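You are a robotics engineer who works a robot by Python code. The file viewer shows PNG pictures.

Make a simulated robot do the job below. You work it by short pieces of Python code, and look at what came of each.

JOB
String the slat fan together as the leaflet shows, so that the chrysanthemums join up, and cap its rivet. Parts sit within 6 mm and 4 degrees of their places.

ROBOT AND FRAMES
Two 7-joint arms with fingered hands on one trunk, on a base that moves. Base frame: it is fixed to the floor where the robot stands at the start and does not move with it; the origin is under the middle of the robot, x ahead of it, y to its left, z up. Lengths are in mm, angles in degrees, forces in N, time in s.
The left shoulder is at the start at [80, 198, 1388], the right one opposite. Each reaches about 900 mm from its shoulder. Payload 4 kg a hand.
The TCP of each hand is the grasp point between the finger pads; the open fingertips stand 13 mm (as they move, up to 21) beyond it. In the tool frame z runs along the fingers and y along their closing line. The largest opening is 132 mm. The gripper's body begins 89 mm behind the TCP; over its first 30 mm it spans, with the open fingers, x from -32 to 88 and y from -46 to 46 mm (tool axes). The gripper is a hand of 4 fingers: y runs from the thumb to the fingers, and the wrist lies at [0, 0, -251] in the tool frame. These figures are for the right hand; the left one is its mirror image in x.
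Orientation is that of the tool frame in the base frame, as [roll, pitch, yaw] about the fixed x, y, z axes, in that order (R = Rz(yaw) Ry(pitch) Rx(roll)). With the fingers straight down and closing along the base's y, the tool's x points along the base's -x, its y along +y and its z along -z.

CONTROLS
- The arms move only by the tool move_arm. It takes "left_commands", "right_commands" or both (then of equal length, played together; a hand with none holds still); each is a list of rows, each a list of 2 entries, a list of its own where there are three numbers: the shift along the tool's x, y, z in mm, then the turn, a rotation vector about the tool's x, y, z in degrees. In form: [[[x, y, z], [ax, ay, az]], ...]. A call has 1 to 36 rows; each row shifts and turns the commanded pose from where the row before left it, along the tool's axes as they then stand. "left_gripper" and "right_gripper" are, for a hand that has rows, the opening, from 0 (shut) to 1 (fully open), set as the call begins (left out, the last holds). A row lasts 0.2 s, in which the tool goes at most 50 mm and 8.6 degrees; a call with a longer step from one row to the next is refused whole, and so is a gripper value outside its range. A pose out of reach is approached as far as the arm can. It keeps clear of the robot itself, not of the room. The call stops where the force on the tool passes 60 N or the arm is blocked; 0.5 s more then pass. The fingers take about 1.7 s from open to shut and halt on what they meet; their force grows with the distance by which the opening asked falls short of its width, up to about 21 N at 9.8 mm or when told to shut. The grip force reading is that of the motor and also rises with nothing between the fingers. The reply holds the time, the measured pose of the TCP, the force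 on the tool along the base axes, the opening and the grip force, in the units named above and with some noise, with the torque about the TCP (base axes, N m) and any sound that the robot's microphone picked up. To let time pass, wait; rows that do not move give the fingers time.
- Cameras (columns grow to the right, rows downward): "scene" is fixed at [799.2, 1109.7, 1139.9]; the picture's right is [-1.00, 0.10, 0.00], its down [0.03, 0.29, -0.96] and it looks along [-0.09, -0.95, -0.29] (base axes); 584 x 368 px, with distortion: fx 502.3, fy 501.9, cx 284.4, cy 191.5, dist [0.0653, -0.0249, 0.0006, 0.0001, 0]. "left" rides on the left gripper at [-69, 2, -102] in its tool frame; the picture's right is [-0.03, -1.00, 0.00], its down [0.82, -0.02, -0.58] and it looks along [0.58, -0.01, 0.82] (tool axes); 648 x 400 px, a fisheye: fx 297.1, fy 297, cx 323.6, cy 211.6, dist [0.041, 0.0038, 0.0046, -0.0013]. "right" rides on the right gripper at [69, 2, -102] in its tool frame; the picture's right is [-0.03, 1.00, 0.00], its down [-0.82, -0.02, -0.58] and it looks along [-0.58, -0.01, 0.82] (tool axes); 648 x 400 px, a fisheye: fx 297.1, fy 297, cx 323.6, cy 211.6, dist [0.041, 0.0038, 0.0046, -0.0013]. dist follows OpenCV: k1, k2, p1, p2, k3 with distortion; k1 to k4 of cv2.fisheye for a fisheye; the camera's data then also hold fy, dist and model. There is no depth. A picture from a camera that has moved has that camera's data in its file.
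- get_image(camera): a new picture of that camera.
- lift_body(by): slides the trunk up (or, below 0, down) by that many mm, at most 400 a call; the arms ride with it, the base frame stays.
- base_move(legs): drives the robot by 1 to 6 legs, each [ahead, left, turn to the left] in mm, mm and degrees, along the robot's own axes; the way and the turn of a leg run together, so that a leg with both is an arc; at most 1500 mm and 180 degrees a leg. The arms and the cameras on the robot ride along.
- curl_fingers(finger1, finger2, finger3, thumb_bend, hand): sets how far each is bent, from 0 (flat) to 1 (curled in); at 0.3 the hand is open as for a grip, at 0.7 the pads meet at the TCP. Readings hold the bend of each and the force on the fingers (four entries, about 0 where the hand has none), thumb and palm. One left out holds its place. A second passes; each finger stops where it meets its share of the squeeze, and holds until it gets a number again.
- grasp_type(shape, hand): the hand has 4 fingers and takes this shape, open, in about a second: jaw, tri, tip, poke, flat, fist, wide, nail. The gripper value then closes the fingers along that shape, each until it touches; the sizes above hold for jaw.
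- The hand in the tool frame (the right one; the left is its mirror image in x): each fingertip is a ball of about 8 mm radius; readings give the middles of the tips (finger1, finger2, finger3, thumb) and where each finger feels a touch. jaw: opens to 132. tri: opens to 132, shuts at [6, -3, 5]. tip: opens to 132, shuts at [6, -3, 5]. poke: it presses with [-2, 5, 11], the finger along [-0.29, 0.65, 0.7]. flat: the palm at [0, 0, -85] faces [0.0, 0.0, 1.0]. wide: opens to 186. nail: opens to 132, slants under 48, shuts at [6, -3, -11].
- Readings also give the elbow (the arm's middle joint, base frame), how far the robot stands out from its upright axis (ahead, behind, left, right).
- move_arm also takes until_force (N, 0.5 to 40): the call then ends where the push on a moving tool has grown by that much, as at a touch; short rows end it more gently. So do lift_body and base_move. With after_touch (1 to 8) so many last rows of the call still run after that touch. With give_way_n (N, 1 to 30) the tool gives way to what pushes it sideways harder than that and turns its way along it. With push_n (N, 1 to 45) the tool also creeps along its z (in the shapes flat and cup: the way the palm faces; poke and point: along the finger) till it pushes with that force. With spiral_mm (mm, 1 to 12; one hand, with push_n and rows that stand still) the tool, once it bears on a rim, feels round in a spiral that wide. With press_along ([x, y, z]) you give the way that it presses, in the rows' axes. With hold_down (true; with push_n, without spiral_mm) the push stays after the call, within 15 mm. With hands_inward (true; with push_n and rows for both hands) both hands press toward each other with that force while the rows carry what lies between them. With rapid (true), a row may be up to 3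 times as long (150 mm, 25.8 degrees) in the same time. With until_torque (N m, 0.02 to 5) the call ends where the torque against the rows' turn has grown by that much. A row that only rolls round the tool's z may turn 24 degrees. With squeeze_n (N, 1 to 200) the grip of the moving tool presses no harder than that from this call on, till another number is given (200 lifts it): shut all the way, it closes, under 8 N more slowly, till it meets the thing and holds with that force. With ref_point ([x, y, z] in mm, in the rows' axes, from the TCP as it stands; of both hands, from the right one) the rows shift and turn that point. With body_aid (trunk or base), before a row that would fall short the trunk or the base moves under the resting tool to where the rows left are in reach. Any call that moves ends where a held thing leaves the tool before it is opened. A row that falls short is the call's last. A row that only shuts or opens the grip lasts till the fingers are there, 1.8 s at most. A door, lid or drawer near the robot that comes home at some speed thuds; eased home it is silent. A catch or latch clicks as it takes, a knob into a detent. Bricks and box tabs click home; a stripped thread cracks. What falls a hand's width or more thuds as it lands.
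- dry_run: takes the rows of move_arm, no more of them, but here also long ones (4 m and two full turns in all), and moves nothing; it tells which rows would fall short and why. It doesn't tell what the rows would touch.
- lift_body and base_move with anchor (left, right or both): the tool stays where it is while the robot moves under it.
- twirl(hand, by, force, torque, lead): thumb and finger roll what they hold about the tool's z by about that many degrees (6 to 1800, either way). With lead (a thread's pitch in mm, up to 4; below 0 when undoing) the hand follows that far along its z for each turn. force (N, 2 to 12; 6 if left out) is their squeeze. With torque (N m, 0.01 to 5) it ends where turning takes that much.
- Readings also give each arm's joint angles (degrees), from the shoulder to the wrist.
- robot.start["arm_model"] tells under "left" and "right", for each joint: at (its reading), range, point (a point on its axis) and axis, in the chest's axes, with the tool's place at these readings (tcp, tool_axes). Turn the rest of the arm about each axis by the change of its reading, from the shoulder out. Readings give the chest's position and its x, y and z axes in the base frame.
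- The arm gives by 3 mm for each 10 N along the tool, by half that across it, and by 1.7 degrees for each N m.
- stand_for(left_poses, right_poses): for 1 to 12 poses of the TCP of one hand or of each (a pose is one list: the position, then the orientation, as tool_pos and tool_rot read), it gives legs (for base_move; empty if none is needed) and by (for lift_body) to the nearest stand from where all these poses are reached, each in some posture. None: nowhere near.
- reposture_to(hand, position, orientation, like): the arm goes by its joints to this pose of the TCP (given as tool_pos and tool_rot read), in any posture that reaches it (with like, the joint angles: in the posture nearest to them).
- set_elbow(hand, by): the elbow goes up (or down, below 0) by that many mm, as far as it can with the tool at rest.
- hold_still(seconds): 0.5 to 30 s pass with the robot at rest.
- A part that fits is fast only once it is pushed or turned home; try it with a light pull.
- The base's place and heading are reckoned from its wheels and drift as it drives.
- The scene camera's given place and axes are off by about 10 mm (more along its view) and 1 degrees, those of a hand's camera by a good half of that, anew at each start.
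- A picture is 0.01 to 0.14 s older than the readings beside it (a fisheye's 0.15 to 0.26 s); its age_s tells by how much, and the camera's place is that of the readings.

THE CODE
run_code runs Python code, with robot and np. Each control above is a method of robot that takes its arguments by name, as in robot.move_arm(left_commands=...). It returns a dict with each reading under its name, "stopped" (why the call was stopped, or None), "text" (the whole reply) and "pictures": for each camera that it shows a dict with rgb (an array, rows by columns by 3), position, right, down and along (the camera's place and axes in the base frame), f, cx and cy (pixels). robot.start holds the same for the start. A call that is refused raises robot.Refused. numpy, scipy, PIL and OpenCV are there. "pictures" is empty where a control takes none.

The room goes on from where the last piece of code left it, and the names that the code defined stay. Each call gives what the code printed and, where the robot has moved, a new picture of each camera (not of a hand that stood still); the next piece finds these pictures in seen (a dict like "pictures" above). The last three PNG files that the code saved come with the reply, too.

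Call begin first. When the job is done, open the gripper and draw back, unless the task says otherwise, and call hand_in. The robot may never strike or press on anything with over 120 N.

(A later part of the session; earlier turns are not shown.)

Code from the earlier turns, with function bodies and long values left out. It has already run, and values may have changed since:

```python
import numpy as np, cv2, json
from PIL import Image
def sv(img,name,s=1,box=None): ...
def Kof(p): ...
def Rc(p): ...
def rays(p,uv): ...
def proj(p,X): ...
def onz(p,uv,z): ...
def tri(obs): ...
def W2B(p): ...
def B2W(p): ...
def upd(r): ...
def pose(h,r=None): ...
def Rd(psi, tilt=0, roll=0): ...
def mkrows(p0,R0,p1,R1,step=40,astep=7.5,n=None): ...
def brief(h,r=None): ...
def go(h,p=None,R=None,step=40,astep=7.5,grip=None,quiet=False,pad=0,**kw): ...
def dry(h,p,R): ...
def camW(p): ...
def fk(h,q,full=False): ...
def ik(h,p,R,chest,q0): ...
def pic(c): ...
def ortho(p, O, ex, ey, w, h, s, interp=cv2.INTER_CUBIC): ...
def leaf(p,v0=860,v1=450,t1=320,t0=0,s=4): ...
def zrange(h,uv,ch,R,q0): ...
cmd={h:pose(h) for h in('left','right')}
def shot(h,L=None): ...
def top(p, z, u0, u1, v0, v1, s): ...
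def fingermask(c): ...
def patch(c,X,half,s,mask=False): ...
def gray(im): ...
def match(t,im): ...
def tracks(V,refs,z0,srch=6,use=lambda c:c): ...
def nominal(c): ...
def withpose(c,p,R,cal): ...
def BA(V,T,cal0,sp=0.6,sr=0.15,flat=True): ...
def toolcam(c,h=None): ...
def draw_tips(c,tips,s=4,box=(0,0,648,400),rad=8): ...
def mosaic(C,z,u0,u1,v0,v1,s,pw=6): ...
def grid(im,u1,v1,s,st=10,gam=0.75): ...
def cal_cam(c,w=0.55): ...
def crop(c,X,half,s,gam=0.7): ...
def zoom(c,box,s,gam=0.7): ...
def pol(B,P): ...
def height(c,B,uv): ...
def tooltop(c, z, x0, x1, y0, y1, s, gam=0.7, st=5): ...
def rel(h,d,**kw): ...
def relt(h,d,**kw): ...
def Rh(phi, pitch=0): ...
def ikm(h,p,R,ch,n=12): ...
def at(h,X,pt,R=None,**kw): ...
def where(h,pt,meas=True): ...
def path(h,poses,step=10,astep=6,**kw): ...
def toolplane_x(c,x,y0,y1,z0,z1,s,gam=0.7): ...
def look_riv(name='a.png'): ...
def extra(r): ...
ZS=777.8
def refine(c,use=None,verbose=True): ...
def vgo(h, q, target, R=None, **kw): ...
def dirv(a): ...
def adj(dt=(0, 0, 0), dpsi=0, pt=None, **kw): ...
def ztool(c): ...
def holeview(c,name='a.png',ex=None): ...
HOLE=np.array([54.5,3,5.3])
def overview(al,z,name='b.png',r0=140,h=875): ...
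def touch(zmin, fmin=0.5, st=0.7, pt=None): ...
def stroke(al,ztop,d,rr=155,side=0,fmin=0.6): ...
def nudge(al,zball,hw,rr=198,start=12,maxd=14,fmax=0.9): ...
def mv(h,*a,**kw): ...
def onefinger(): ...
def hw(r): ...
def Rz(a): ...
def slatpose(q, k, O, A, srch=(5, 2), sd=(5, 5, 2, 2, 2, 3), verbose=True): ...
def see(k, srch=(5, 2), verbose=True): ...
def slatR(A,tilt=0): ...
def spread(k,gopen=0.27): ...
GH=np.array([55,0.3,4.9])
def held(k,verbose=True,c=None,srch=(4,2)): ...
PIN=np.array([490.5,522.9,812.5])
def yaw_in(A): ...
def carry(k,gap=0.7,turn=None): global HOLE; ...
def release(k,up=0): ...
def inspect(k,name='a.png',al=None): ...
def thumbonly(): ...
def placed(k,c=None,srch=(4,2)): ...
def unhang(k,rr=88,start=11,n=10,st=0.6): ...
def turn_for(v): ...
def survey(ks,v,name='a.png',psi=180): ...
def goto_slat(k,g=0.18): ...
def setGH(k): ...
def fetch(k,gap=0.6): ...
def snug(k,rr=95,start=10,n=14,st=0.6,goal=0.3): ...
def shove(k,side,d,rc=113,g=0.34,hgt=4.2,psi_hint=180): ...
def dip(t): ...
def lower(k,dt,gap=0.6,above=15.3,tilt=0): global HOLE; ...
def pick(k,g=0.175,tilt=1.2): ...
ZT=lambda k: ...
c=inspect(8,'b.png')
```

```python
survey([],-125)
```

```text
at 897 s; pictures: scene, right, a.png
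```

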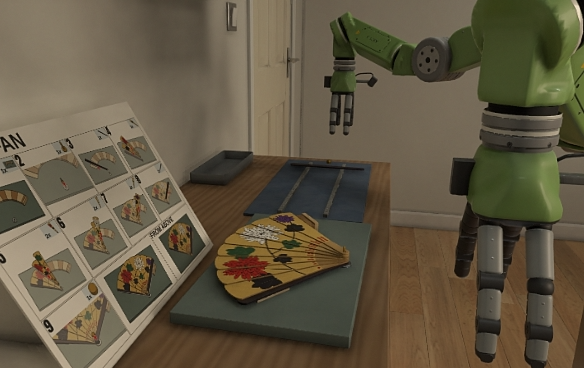

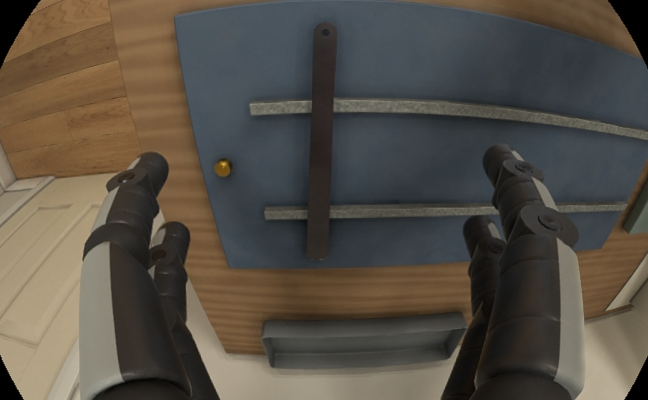

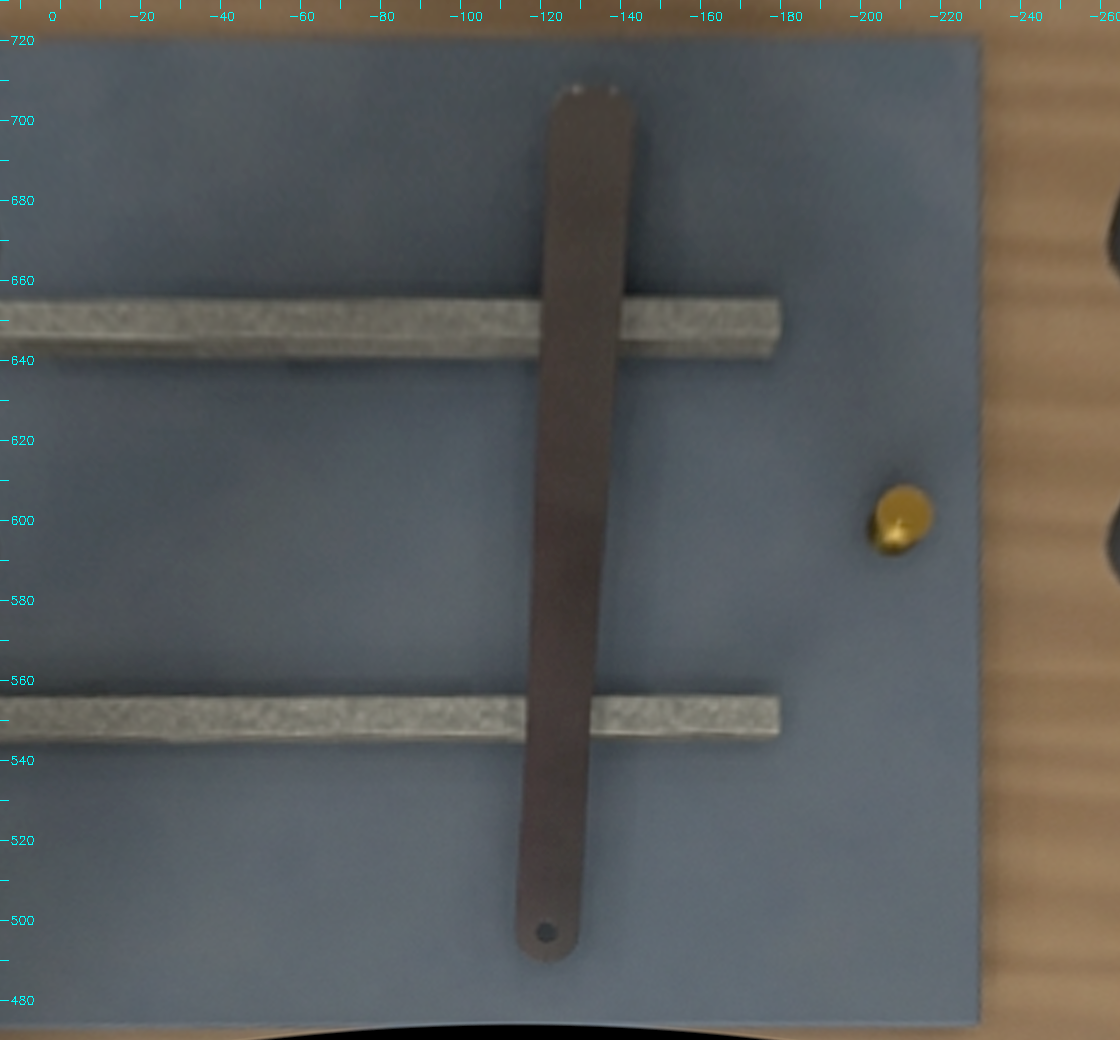

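```python
print(GH, HOLE)
ga=-3.15; G0=np.array([497.3,-121.6,ZS])
R=Rd(180+ga,1.2)
at('right',G0+[0,0,30],[55,0.3,6],R,grip=0.2,pad=6,quiet=True)
r=at('right',G0+[0,0,6],[55,0.3,6],R,step=6,pad=3,quiet=True); print(r['right_finger forces'],r['right_opening'],pose('right')[0])
c=shot('right'); zt=ztool(c); print(zt)
Image.fromarray(tooltop(c,zt-ZS,-160,75,-35,35,4.5)).save('a.png')
Image.fromarray(tooltop(c,zt-ZS+1.1,10,75,-25,25,14)).save('b.png')
```

```text
[55.   0.3  4.9] [54.04  1.38  5.78]
[0.0, 0.0, 0.0, 0.1, 0.0, 0.0] 26.0 [ 553.36 -123.88  789.3 ]
790.1384273329177
at 901 s; pictures: scene, right, a.png, b.png
```

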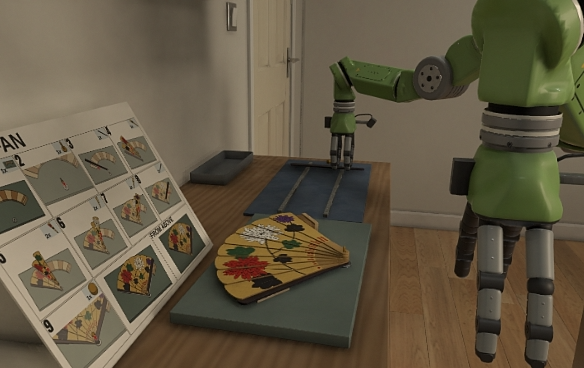

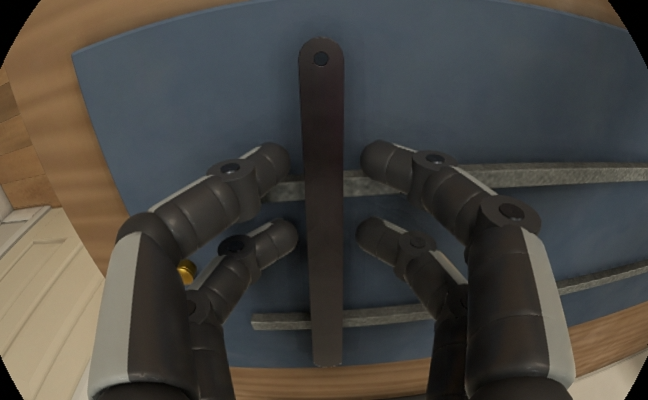

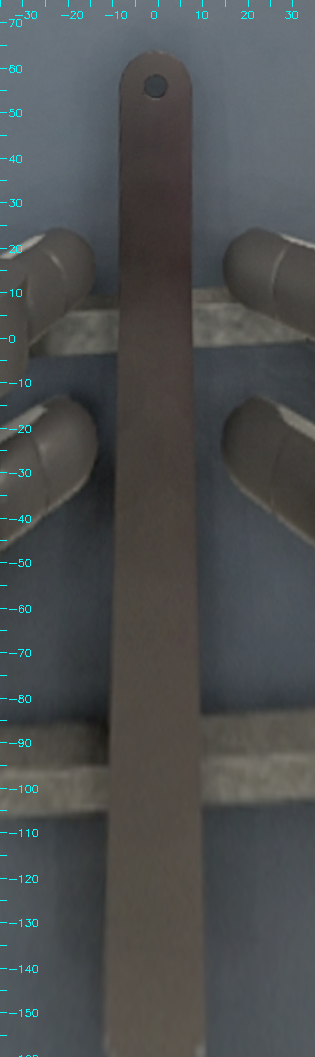

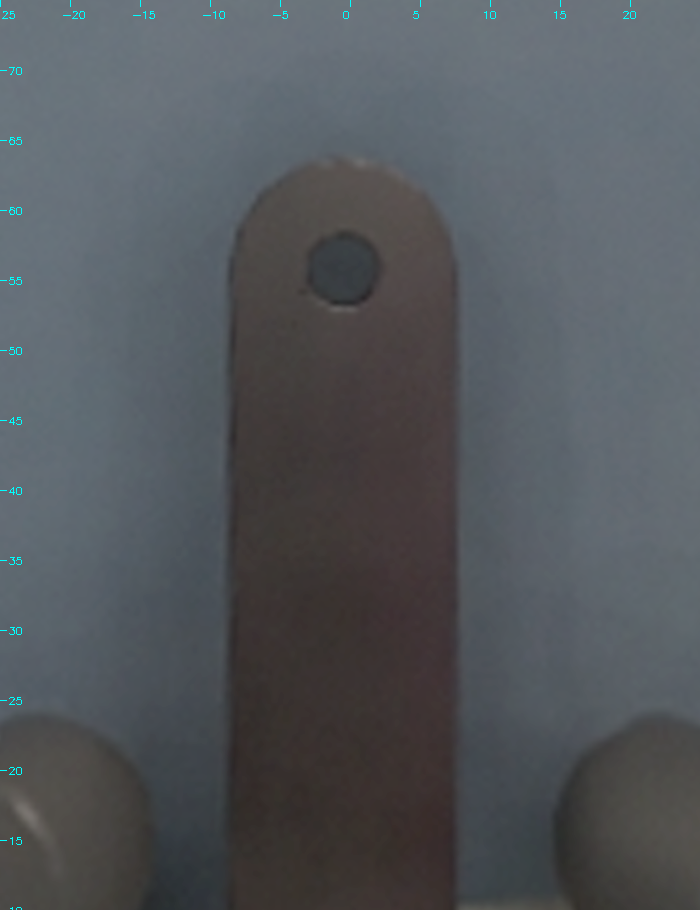

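```python
relt('right',[0.5,-0.6,0],pad=1,quiet=True)
r=rel('right',[0,0,-5.5],step=2,pad=3,quiet=True); print(r['right_finger forces'],pose('right')[0])
for i in range(5):
    c=shot('right'); zt=ztool(c); print('z %.2f'%zt,r['right_finger forces'])
    if sum(r['right_finger forces'])>0.6 or zt<782.6: break
    r=rel('right',[0,0,-0.7],pad=3,quiet=True)
r=mv('right',grip=0.0,squeeze_n=4,pad=6,quiet=True); print(r['right_finger forces'],r['right_opening'])
c0=shot('right')
r=rel('right',[0,0,8],step=2,pad=2,quiet=True); print(r['right_finger forces'],r['right_opening'])
c=shot('right')
Image.fromarray(np.hstack([tooltop(c0,4.8,-160,75,-35,35,4.5),tooltop(c,4.8,-160,75,-35,35,4.5)])).save('a.png')
Image.fromarray(np.hstack([tooltop(c0,6,40,70,-15,15,18),tooltop(c,6,40,70,-15,15,18)])).save('b.png')
```

```text
[0.0, 0.1, 0.0, 0.1, 0.0, 0.0] [ 552.97 -124.32  783.9 ]
z 784.77 [0.0, 0.1, 0.0, 0.1, 0.0, 0.0]
z 783.78 [0.0, 0.0, 0.0, 0.0, 0.0, 0.0]
z 783.20 [0.1, 0.2, 1.0, 0.1, 0.0, 0.0]
[3.5, 4.2, 3.0, 0.1, 3.7, 0.0] 13.2
[3.6, 3.3, 3.1, 0.0, 3.8, 0.0] 13.2
at 909 s; pictures: scene, right, a.png, b.png
```

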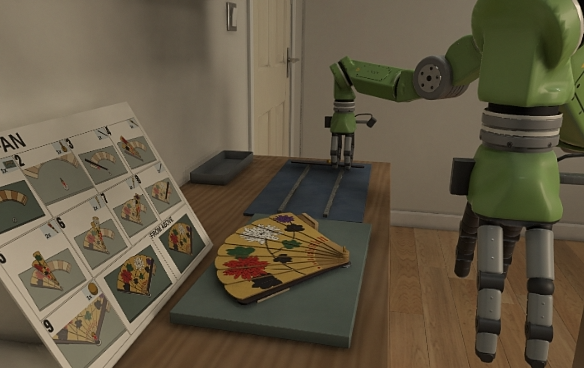

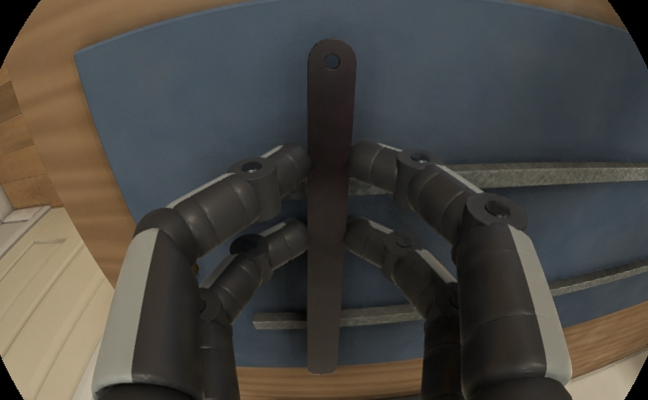

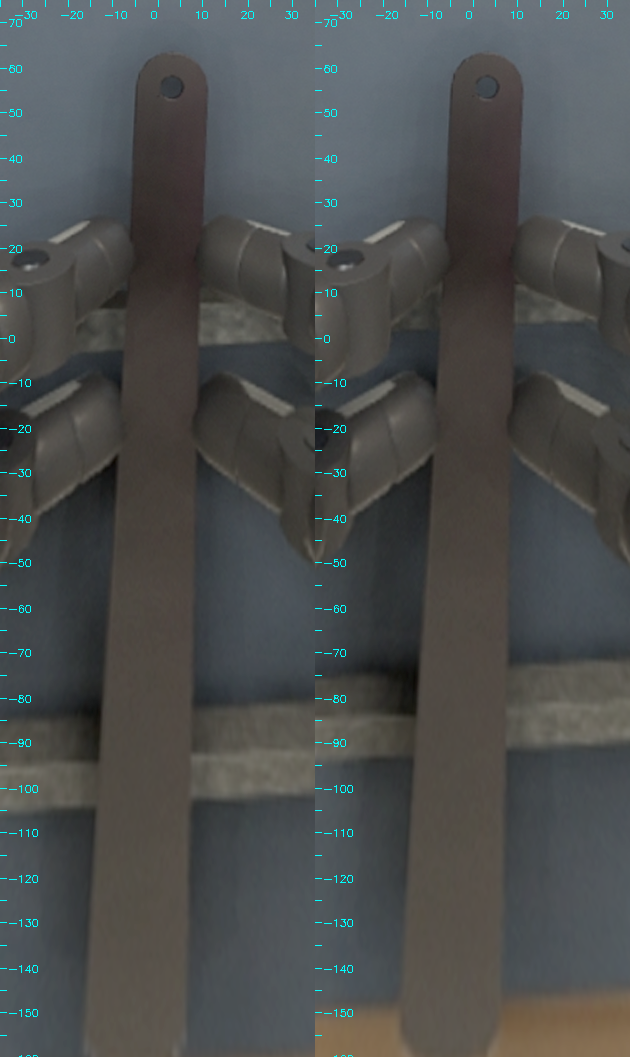

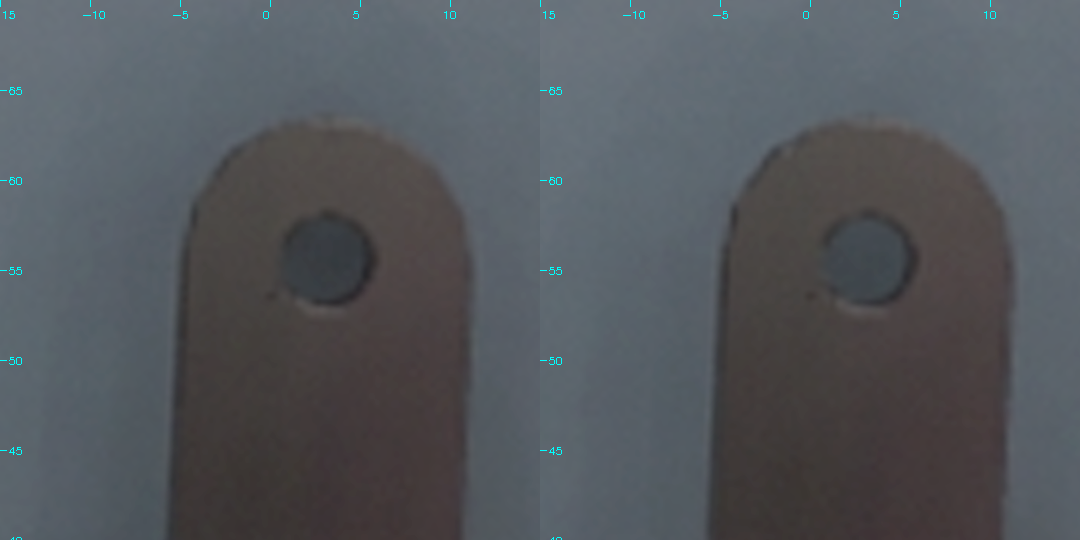

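```python
HOLE=np.array([55.55,3.2,6.4]); yaw=-2.3; al=-53.5
p=cmd['right'][0]
R0=cmd['right'][1]; R1=Rd(180+al-yaw,1.2)
Xh=PIN+[0,0,18]+14*dirv(al)
mv('right',[p[0],p[1],840],step=10,quiet=True)
mv('right',[548,330,840],Rd(160,1.2),step=25,quiet=True)
r=at('right',Xh+[0,0,4],HOLE,R1,step=20,astep=5,quiet=True)
r=at('right',Xh,HOLE,R1,step=4,pad=3,quiet=True); print(r['right_finger forces'],r['right_opening'])
c=shot('right'); zt=ztool(c); print(zt, where('right',HOLE))
Image.fromarray(np.hstack([tooltop(c,HOLE[2],40,85,-18,18,14),tooltop(c,zt-812.5+1.2,40,85,-18,18,14)])).save('a.png')
Image.fromarray(tooltop(c,4.8,-160,75,-35,35,4.5)).save('b.png')
```

```text
[3.7, 3.1, 3.1, 0.1, 3.6, 0.1] 12.3
836.4132447931246 [500.4  510.81 829.46]
at 918 s; pictures: scene, right, a.png, b.png
```

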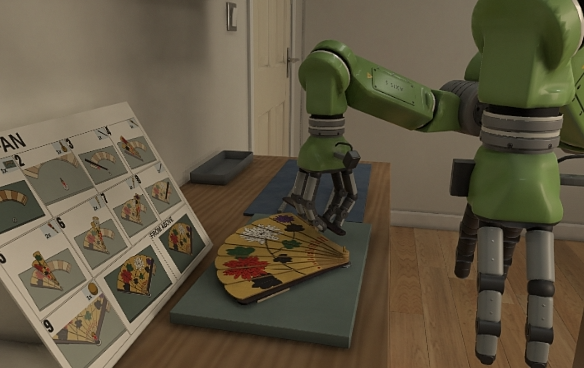

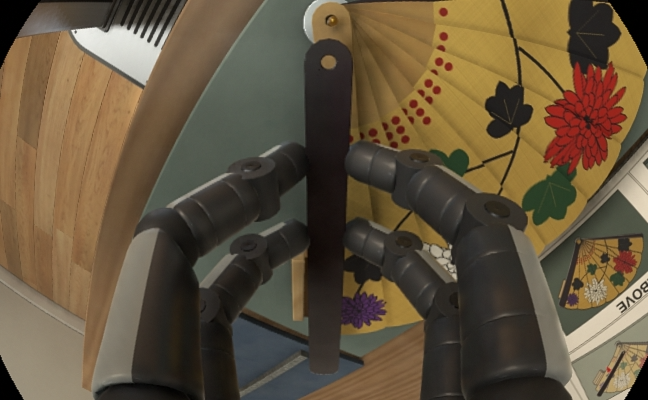

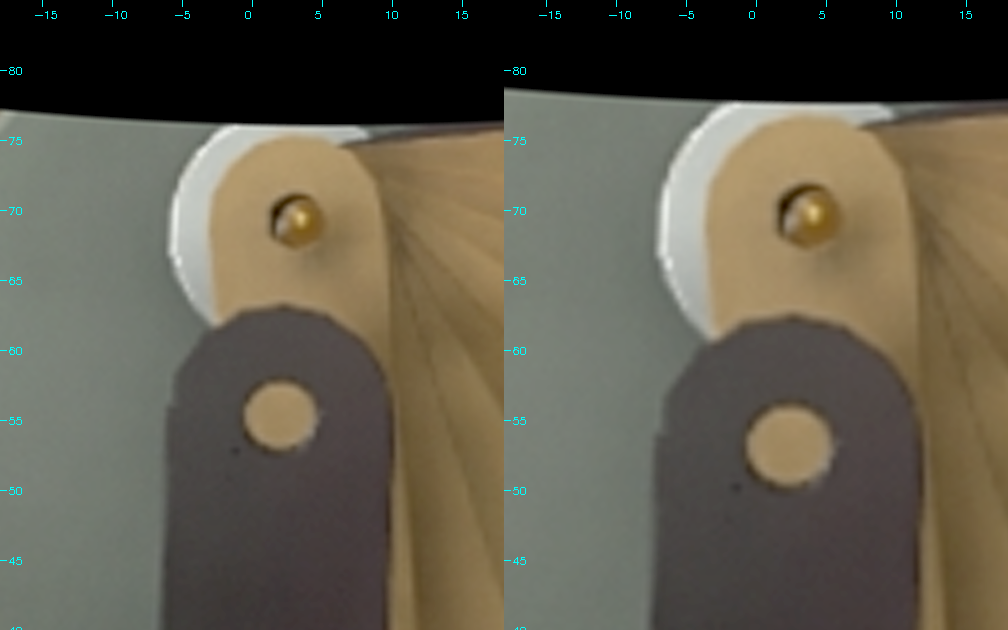

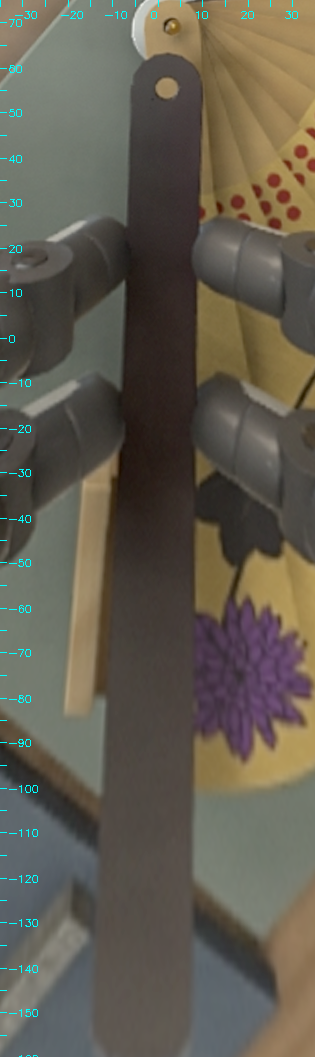

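```python
HOLE=np.array([55.4,2.1,6.4])
adj((14.5,1.5,0),-0.9,step=6,quiet=True)
dip(1.5)
r=rel('right',[0,0,-10],step=4,pad=3,quiet=True); print(r['right_finger forces'],r['right_opening'],r['right_mean force'])
c=shot('right'); holeview(c); print(where('right',HOLE))
Image.fromarray(tooltop(c,4.8,-160,75,-35,35,4.5)).save('b.png')
```

```text
[4.0, 3.0, 2.8, 0.0, 4.4, 0.1] 11.8 [-0.1, -0.19, -0.12]
tcp z 826.666614222569
[489.02 523.98 820.1 ]
at 921 s; pictures: scene, right, a.png, b.png
```

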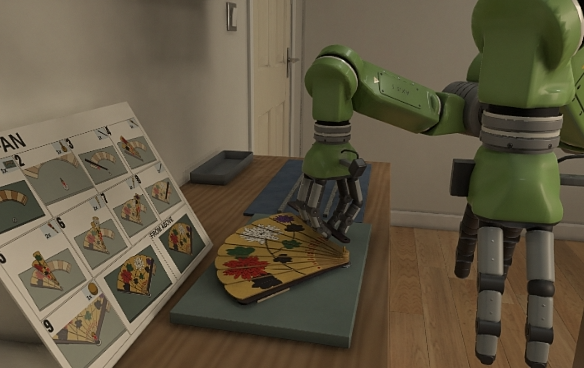

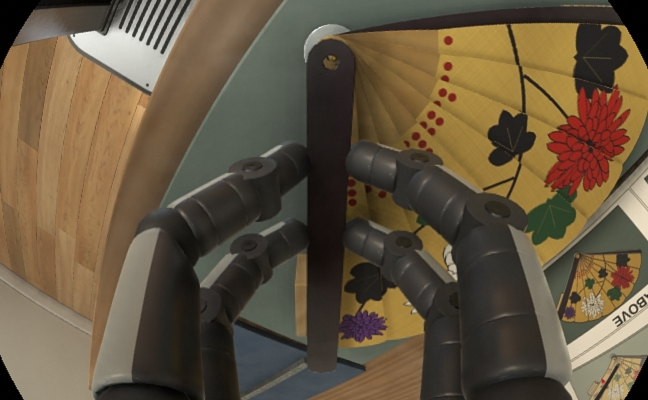

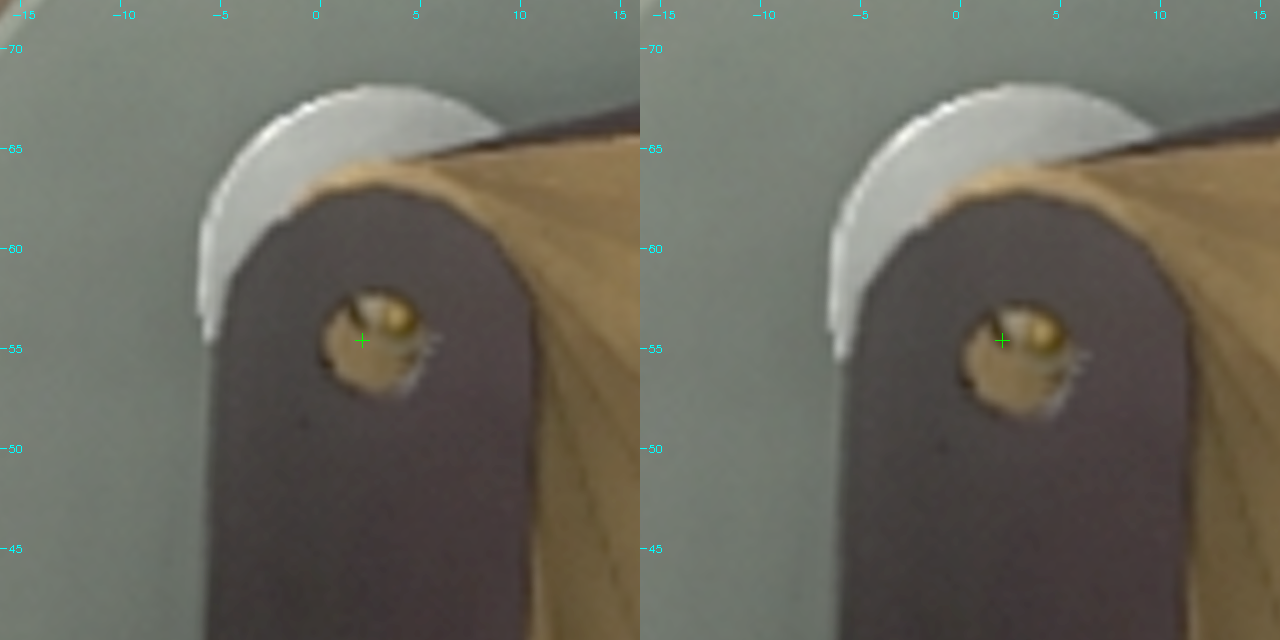

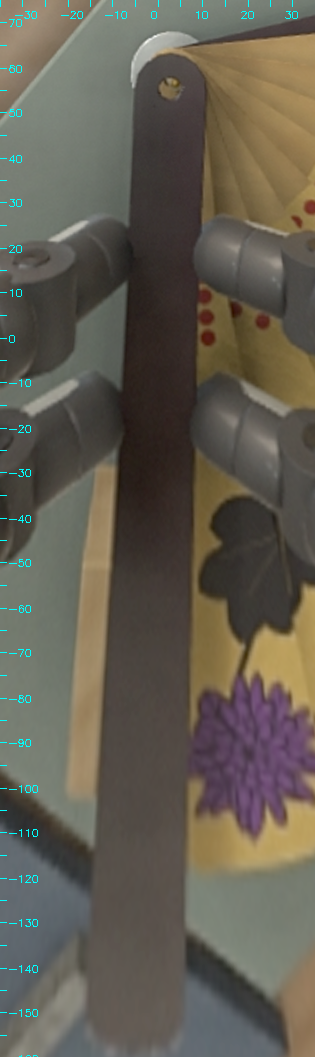

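```python
HOLE=np.array([55.35,2.7,6.4])
adj((0.7,1.0,0),0.7,quiet=True)
dip(1.2)
r=rel('right',[0,0,-5],step=2.5,pad=3,quiet=True); print(r['right_finger forces'],r['right_opening'],r['right_mean force'])
c=shot('right'); holeview(c); print(where('right',HOLE))
Image.fromarray(tooltop(c,4.8,-160,75,-35,35,4.5)).save('b.png')
```

```text
[4.0, 2.7, 2.5, 0.0, 4.1, 0.0] 11.3 [-0.06, -0.01, -0.47]
tcp z 822.0555142945809
[490.01 524.17 816.15]
at 923 s; pictures: scene, right, a.png, b.png
```

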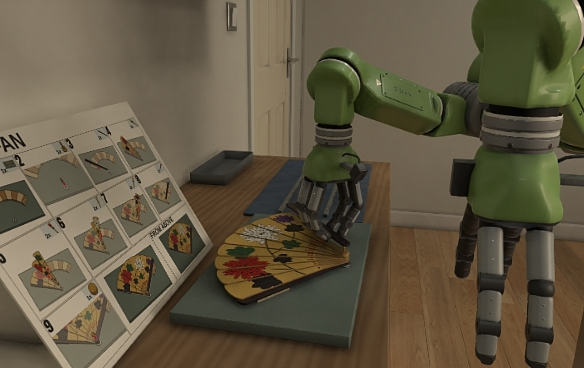

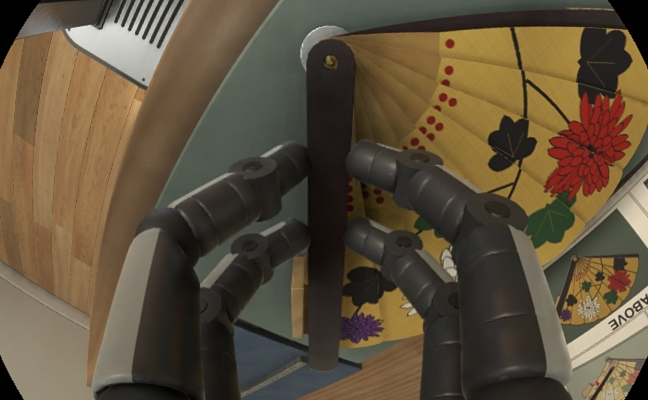

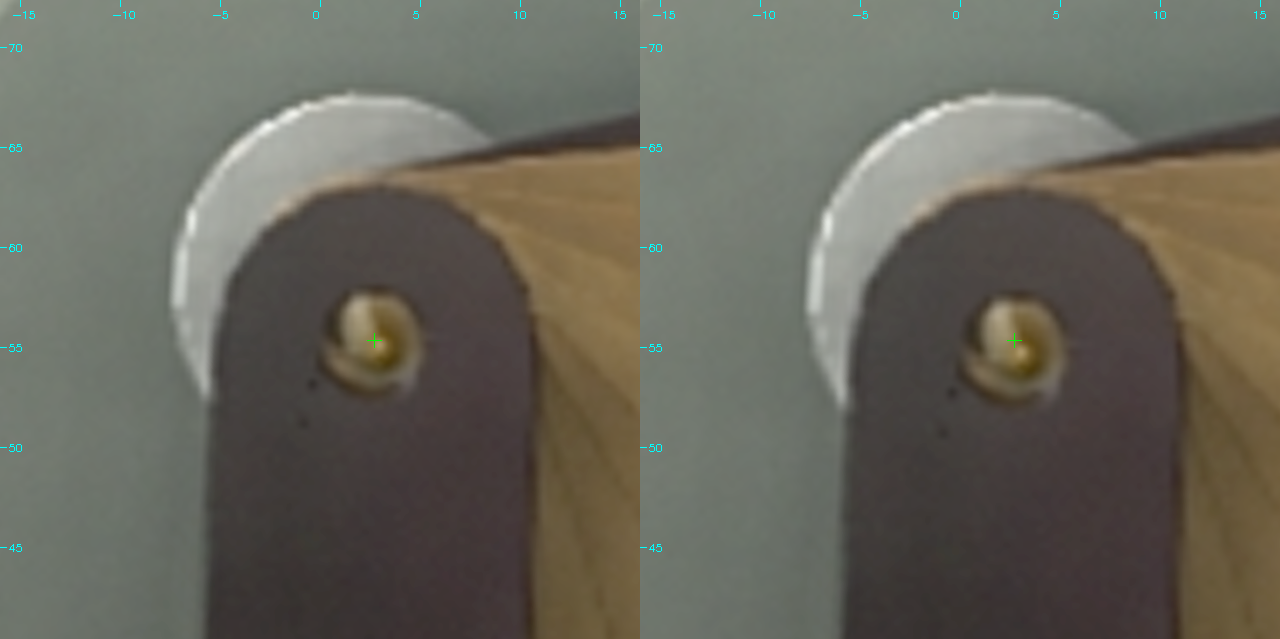

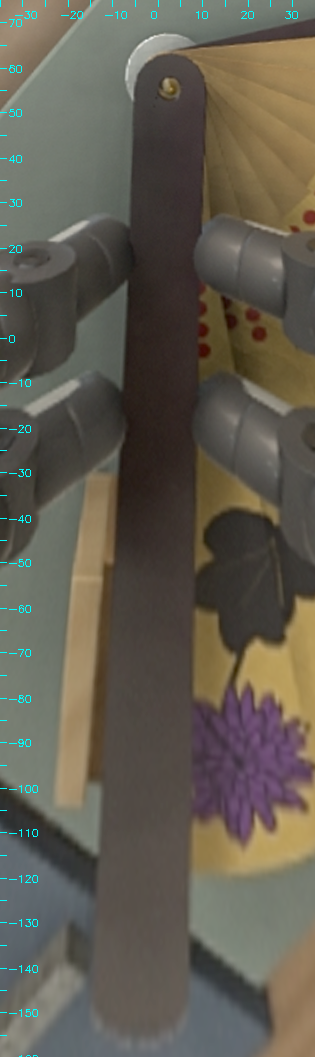

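```python
for i in range(5):
    r=rel('right',[0,0,-1.2],pad=3,quiet=True); print(r['right_finger forces'],r['right_opening'],r['right_mean force'],pose('right')[0][2])
    if r['right_mean force'][2]>0.5: break
c=shot('right'); holeview(c); print(where('right',HOLE))
Image.fromarray(tooltop(c,4.8,-160,75,-35,35,4.5)).save('b.png')
```

```text
[4.1, 2.8, 2.6, 0.1, 4.2, 0.0] 11.3 [-0.02, -0.16, -0.02] 823.4
[4.1, 2.9, 2.7, 0.0, 4.2, 0.0] 11.4 [0.1, 0.23, -0.3] 820.2
[4.0, 2.8, 2.7, 0.0, 4.1, 0.0] 11.4 [-0.3, 0.1, -0.13] 819.9
[3.9, 2.9, 2.5, 0.0, 4.3, 0.0] 11.4 [-0.13, -0.34, 0.21] 819.1
[3.8, 3.7, 3.3, 0.1, 4.4, 0.0] 11.7 [0.32, -0.38, 0.8] 816.9
tcp z 815.5598634345122
[489.62 523.73 809.25]
at 928 s; pictures: scene, right, a.png, b.png
```

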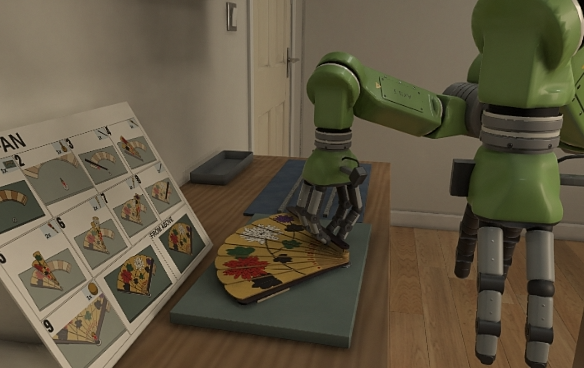

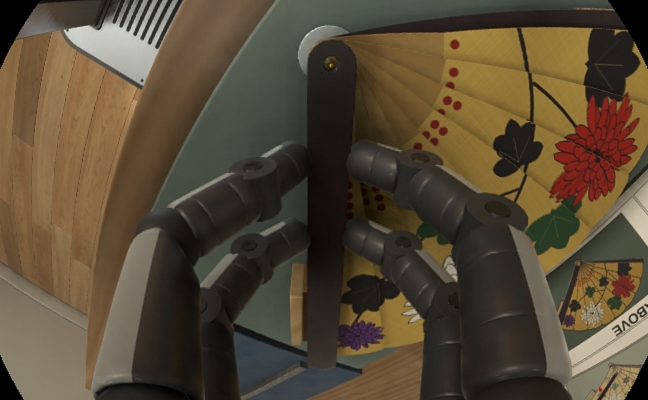

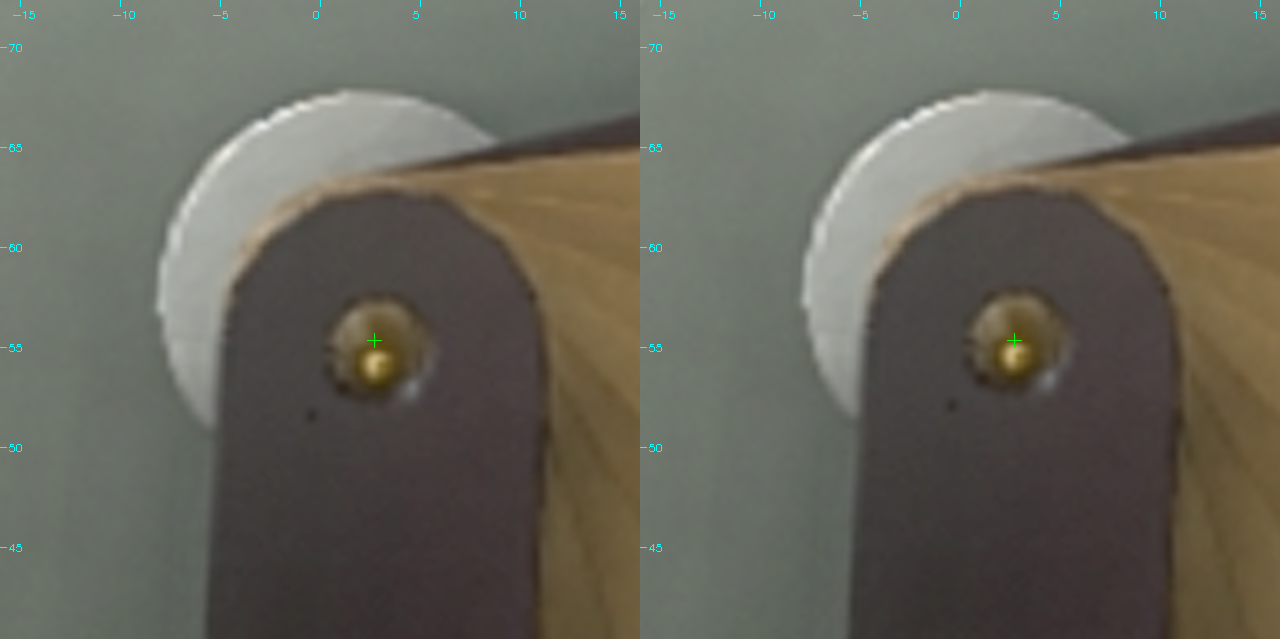

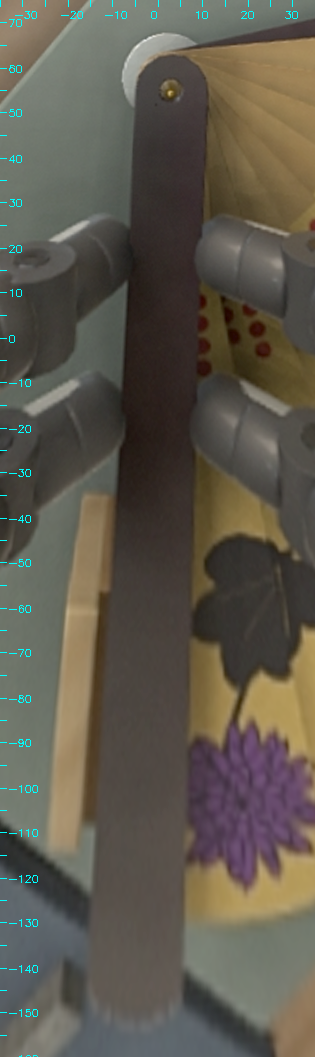

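```python
release(9,up=0.9)
c=inspect(9,'a.png',al=-50)
```

```text
[0.64, -1.53, 0.53] [3.7, 3.7, 3.2, 0.0, 4.5, 0.1]
[0.0, 0.0, 0.1, 0.0, 0.0, 0.0]
at 934 s; pictures: scene, right, a.png
```

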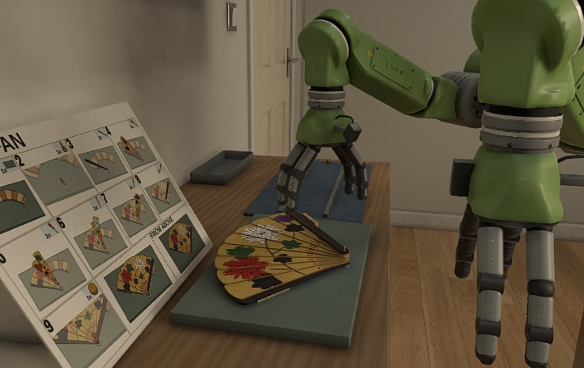

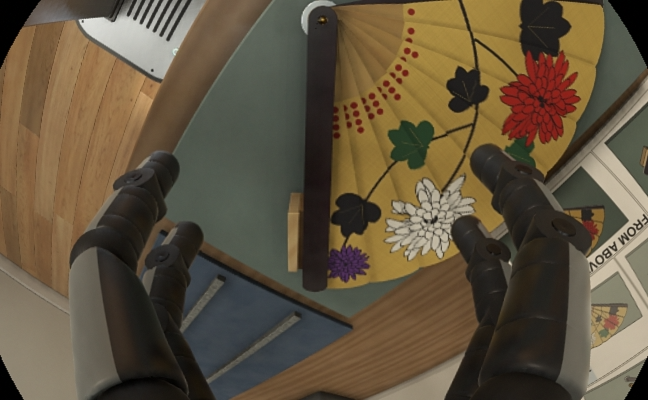

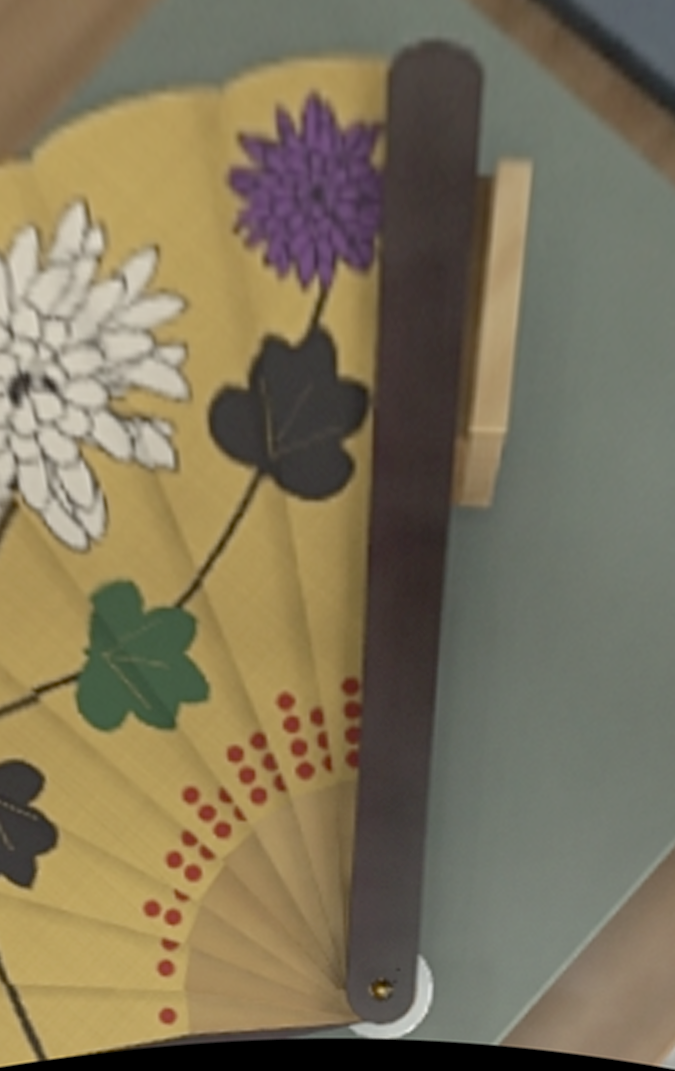

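```python
s=seen['scene']
im=Image.fromarray(s['rgb']).crop((290,200,370,280)).resize((880,880),Image.BICUBIC); im.save('a.png')
# oblique view: camera looks at the pin from the robot's right side
R=Rd(180+40,0)
X=PIN-dirv(40)*45
mv('right',[X[0],X[1],870],Rd(180+0),quiet=True)
r=mv('right',[X[0],X[1],835],Rd(180+20),grip=1,pad=4,quiet=True)
c=shot('right'); q=cal_cam(c); print(proj(q,PIN))
```

```text
[[353.83 248.43]]
at 937 s; pictures: scene, right, a.png
```

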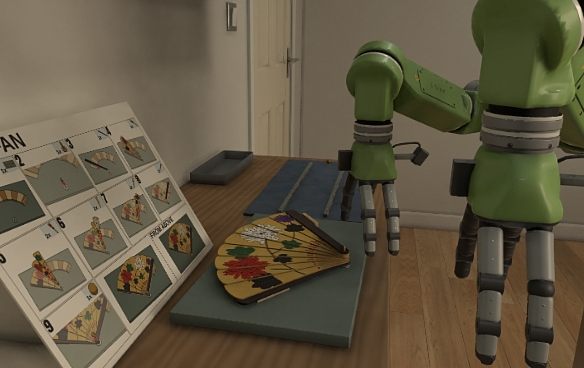

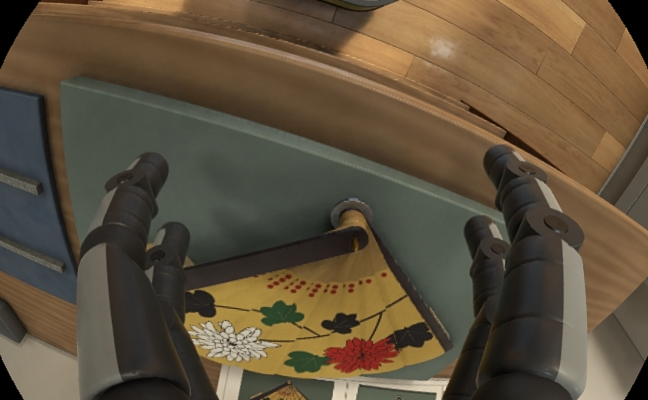

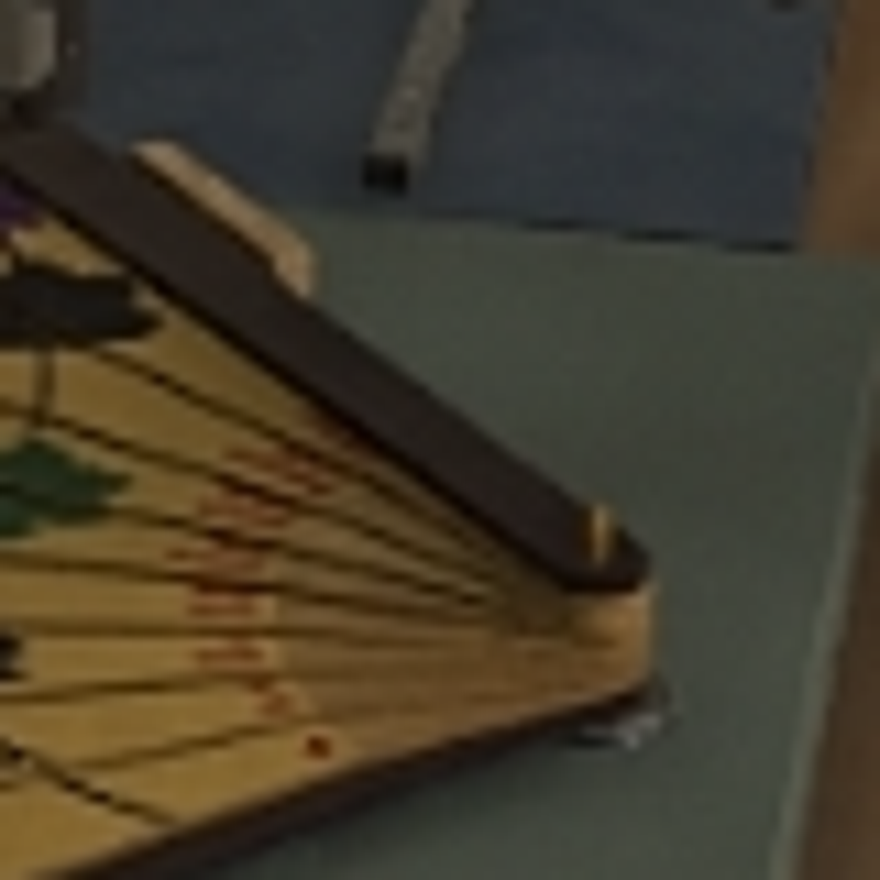

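```python
z=zoom(c,(310,185,400,270),11); Image.fromarray(z[::-1,::-1]).save('a.png')
for zz in (780.3,785,803.6,806,812.5): print(zz,proj(q,np.r_[PIN[:2],zz]))
print(q['position'])
```

```text
780.3 [[349.7  214.16]]
785 [[350.24 218.57]]
803.6 [[352.59 237.94]]
806 [[352.91 240.68]]
812.5 [[353.83 248.43]]
[393.57 473.31 932.44]
at 937 s; pictures: a.png
```

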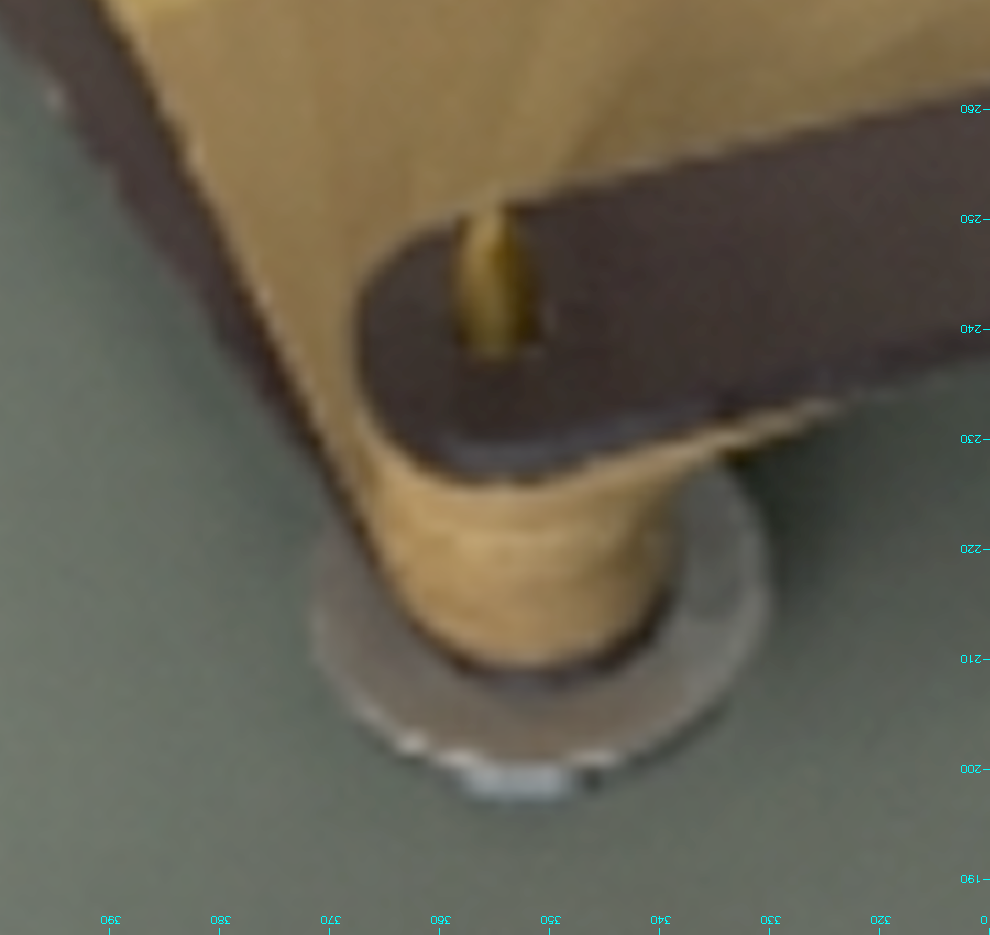

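```python
mv('right',np.r_[cmd['right'][0][:2],870],quiet=True)
a=-53.5; rr=140
r=mv('right',np.r_[(PIN+dirv(a)*110)[:2],865],Rd(180+a,3,3),grip=0.33,pad=6,quiet=True); f=np.array([-18.0,r['right_opening']/2+8.3,5.0])
R=Rd(180+a,3,3); nn=dirv(a+90)
X=np.r_[(PIN+dirv(a)*rr+nn*(10.1+10))[:2],ZT(8)+8.5+2.5]
at('right',X+[0,0,20],f,R,step=20,quiet=True)
r=at('right',X,f,R,step=4,pad=3,quiet=True)
for i in range(8):
    if max(r['right_finger forces'])>0.3: break
    r=rel('right',[0,0,-0.6],pad=3,quiet=True)
print('touch',where('right',f),r['right_finger forces'])
for i in range(3):
    r=rel('right',[0,0,0.6],pad=3,quiet=True)
    if max(r['right_finger forces'])<0.2: break
def gview(c,z=806):
    q=cal_cam(c); al=-54
    im=ortho(q,np.r_[PIN[:2],z]+dirv(al)*220+dirv(al+90)*45,-dirv(al+90),-dirv(al),80,235,4.5)
    return (255*(im/255.)**0.7).astype(np.uint8)
c=shot('right'); Image.fromarray(gview(c)).save('a.png')
```

```text
touch [590.07 423.35 813.05] [0.0, 0.5, 0.1, 0.1, 0.0, 0.1]
at 947 s; pictures: scene, right, a.png
```

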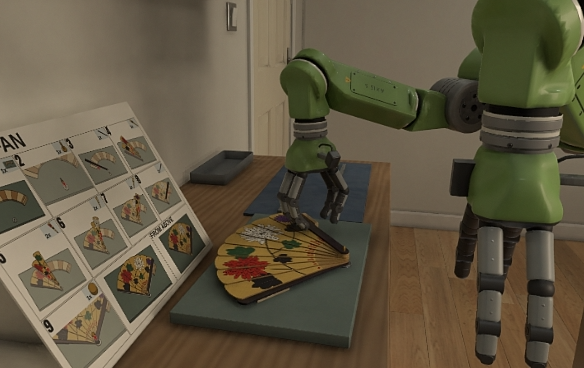

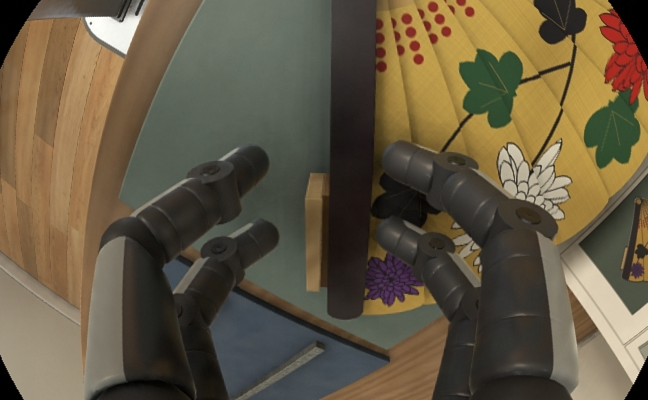

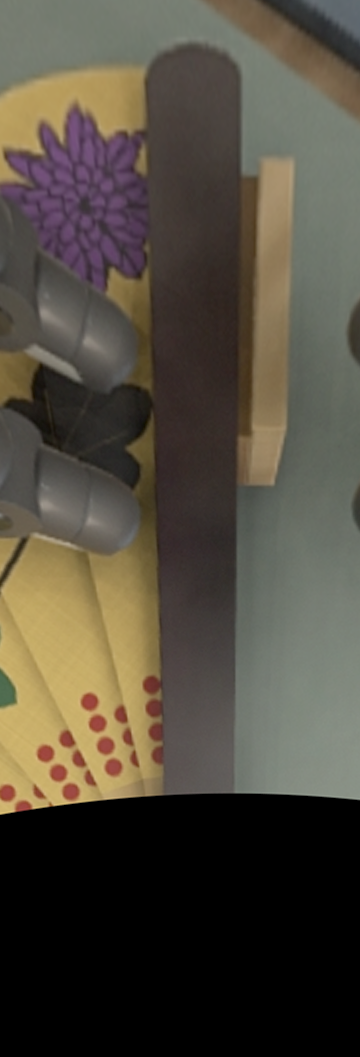

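```python
ims=[]
for i in range(12):
    r=rel('right',-nn*0.7,pad=3,quiet=True); print(i,r['right_finger forces'][:2],r['right_mean force'])
    if i%2==1 or max(r['right_finger forces'])>0.8: ims.append(gview(shot('right'))[:560,100:320])
    if max(r['right_finger forces'])>0.8: break
Image.fromarray(np.hstack(ims)).save('a.png')
```

```text
0 [0.0, 0.0] [-0.09, 0.3, -0.16]
1 [0.0, 0.1] [0.03, 0.15, -0.05]
2 [0.0, 0.0] [-0.39, 0.22, 0.05]
3 [0.0, 0.2] [0.17, 0.12, 0.26]
4 [0.0, 0.0] [0.35, 0.03, -0.33]
5 [0.1, 0.2] [0.19, -0.43, -0.22]
6 [0.0, 0.0] [0.06, -0.4, -0.16]
7 [0.1, 0.0] [-0.03, 0.05, -0.21]
8 [0.0, 0.0] [-0.3, -0.27, 0.66]
9 [0.0, 0.1] [0.08, -0.17, 0.02]
10 [0.1, 0.1] [0.01, 0.17, 0.25]
11 [0.1, 0.3] [0.15, -0.1, 0.1]
at 958 s; pictures: scene, right, a.png
```

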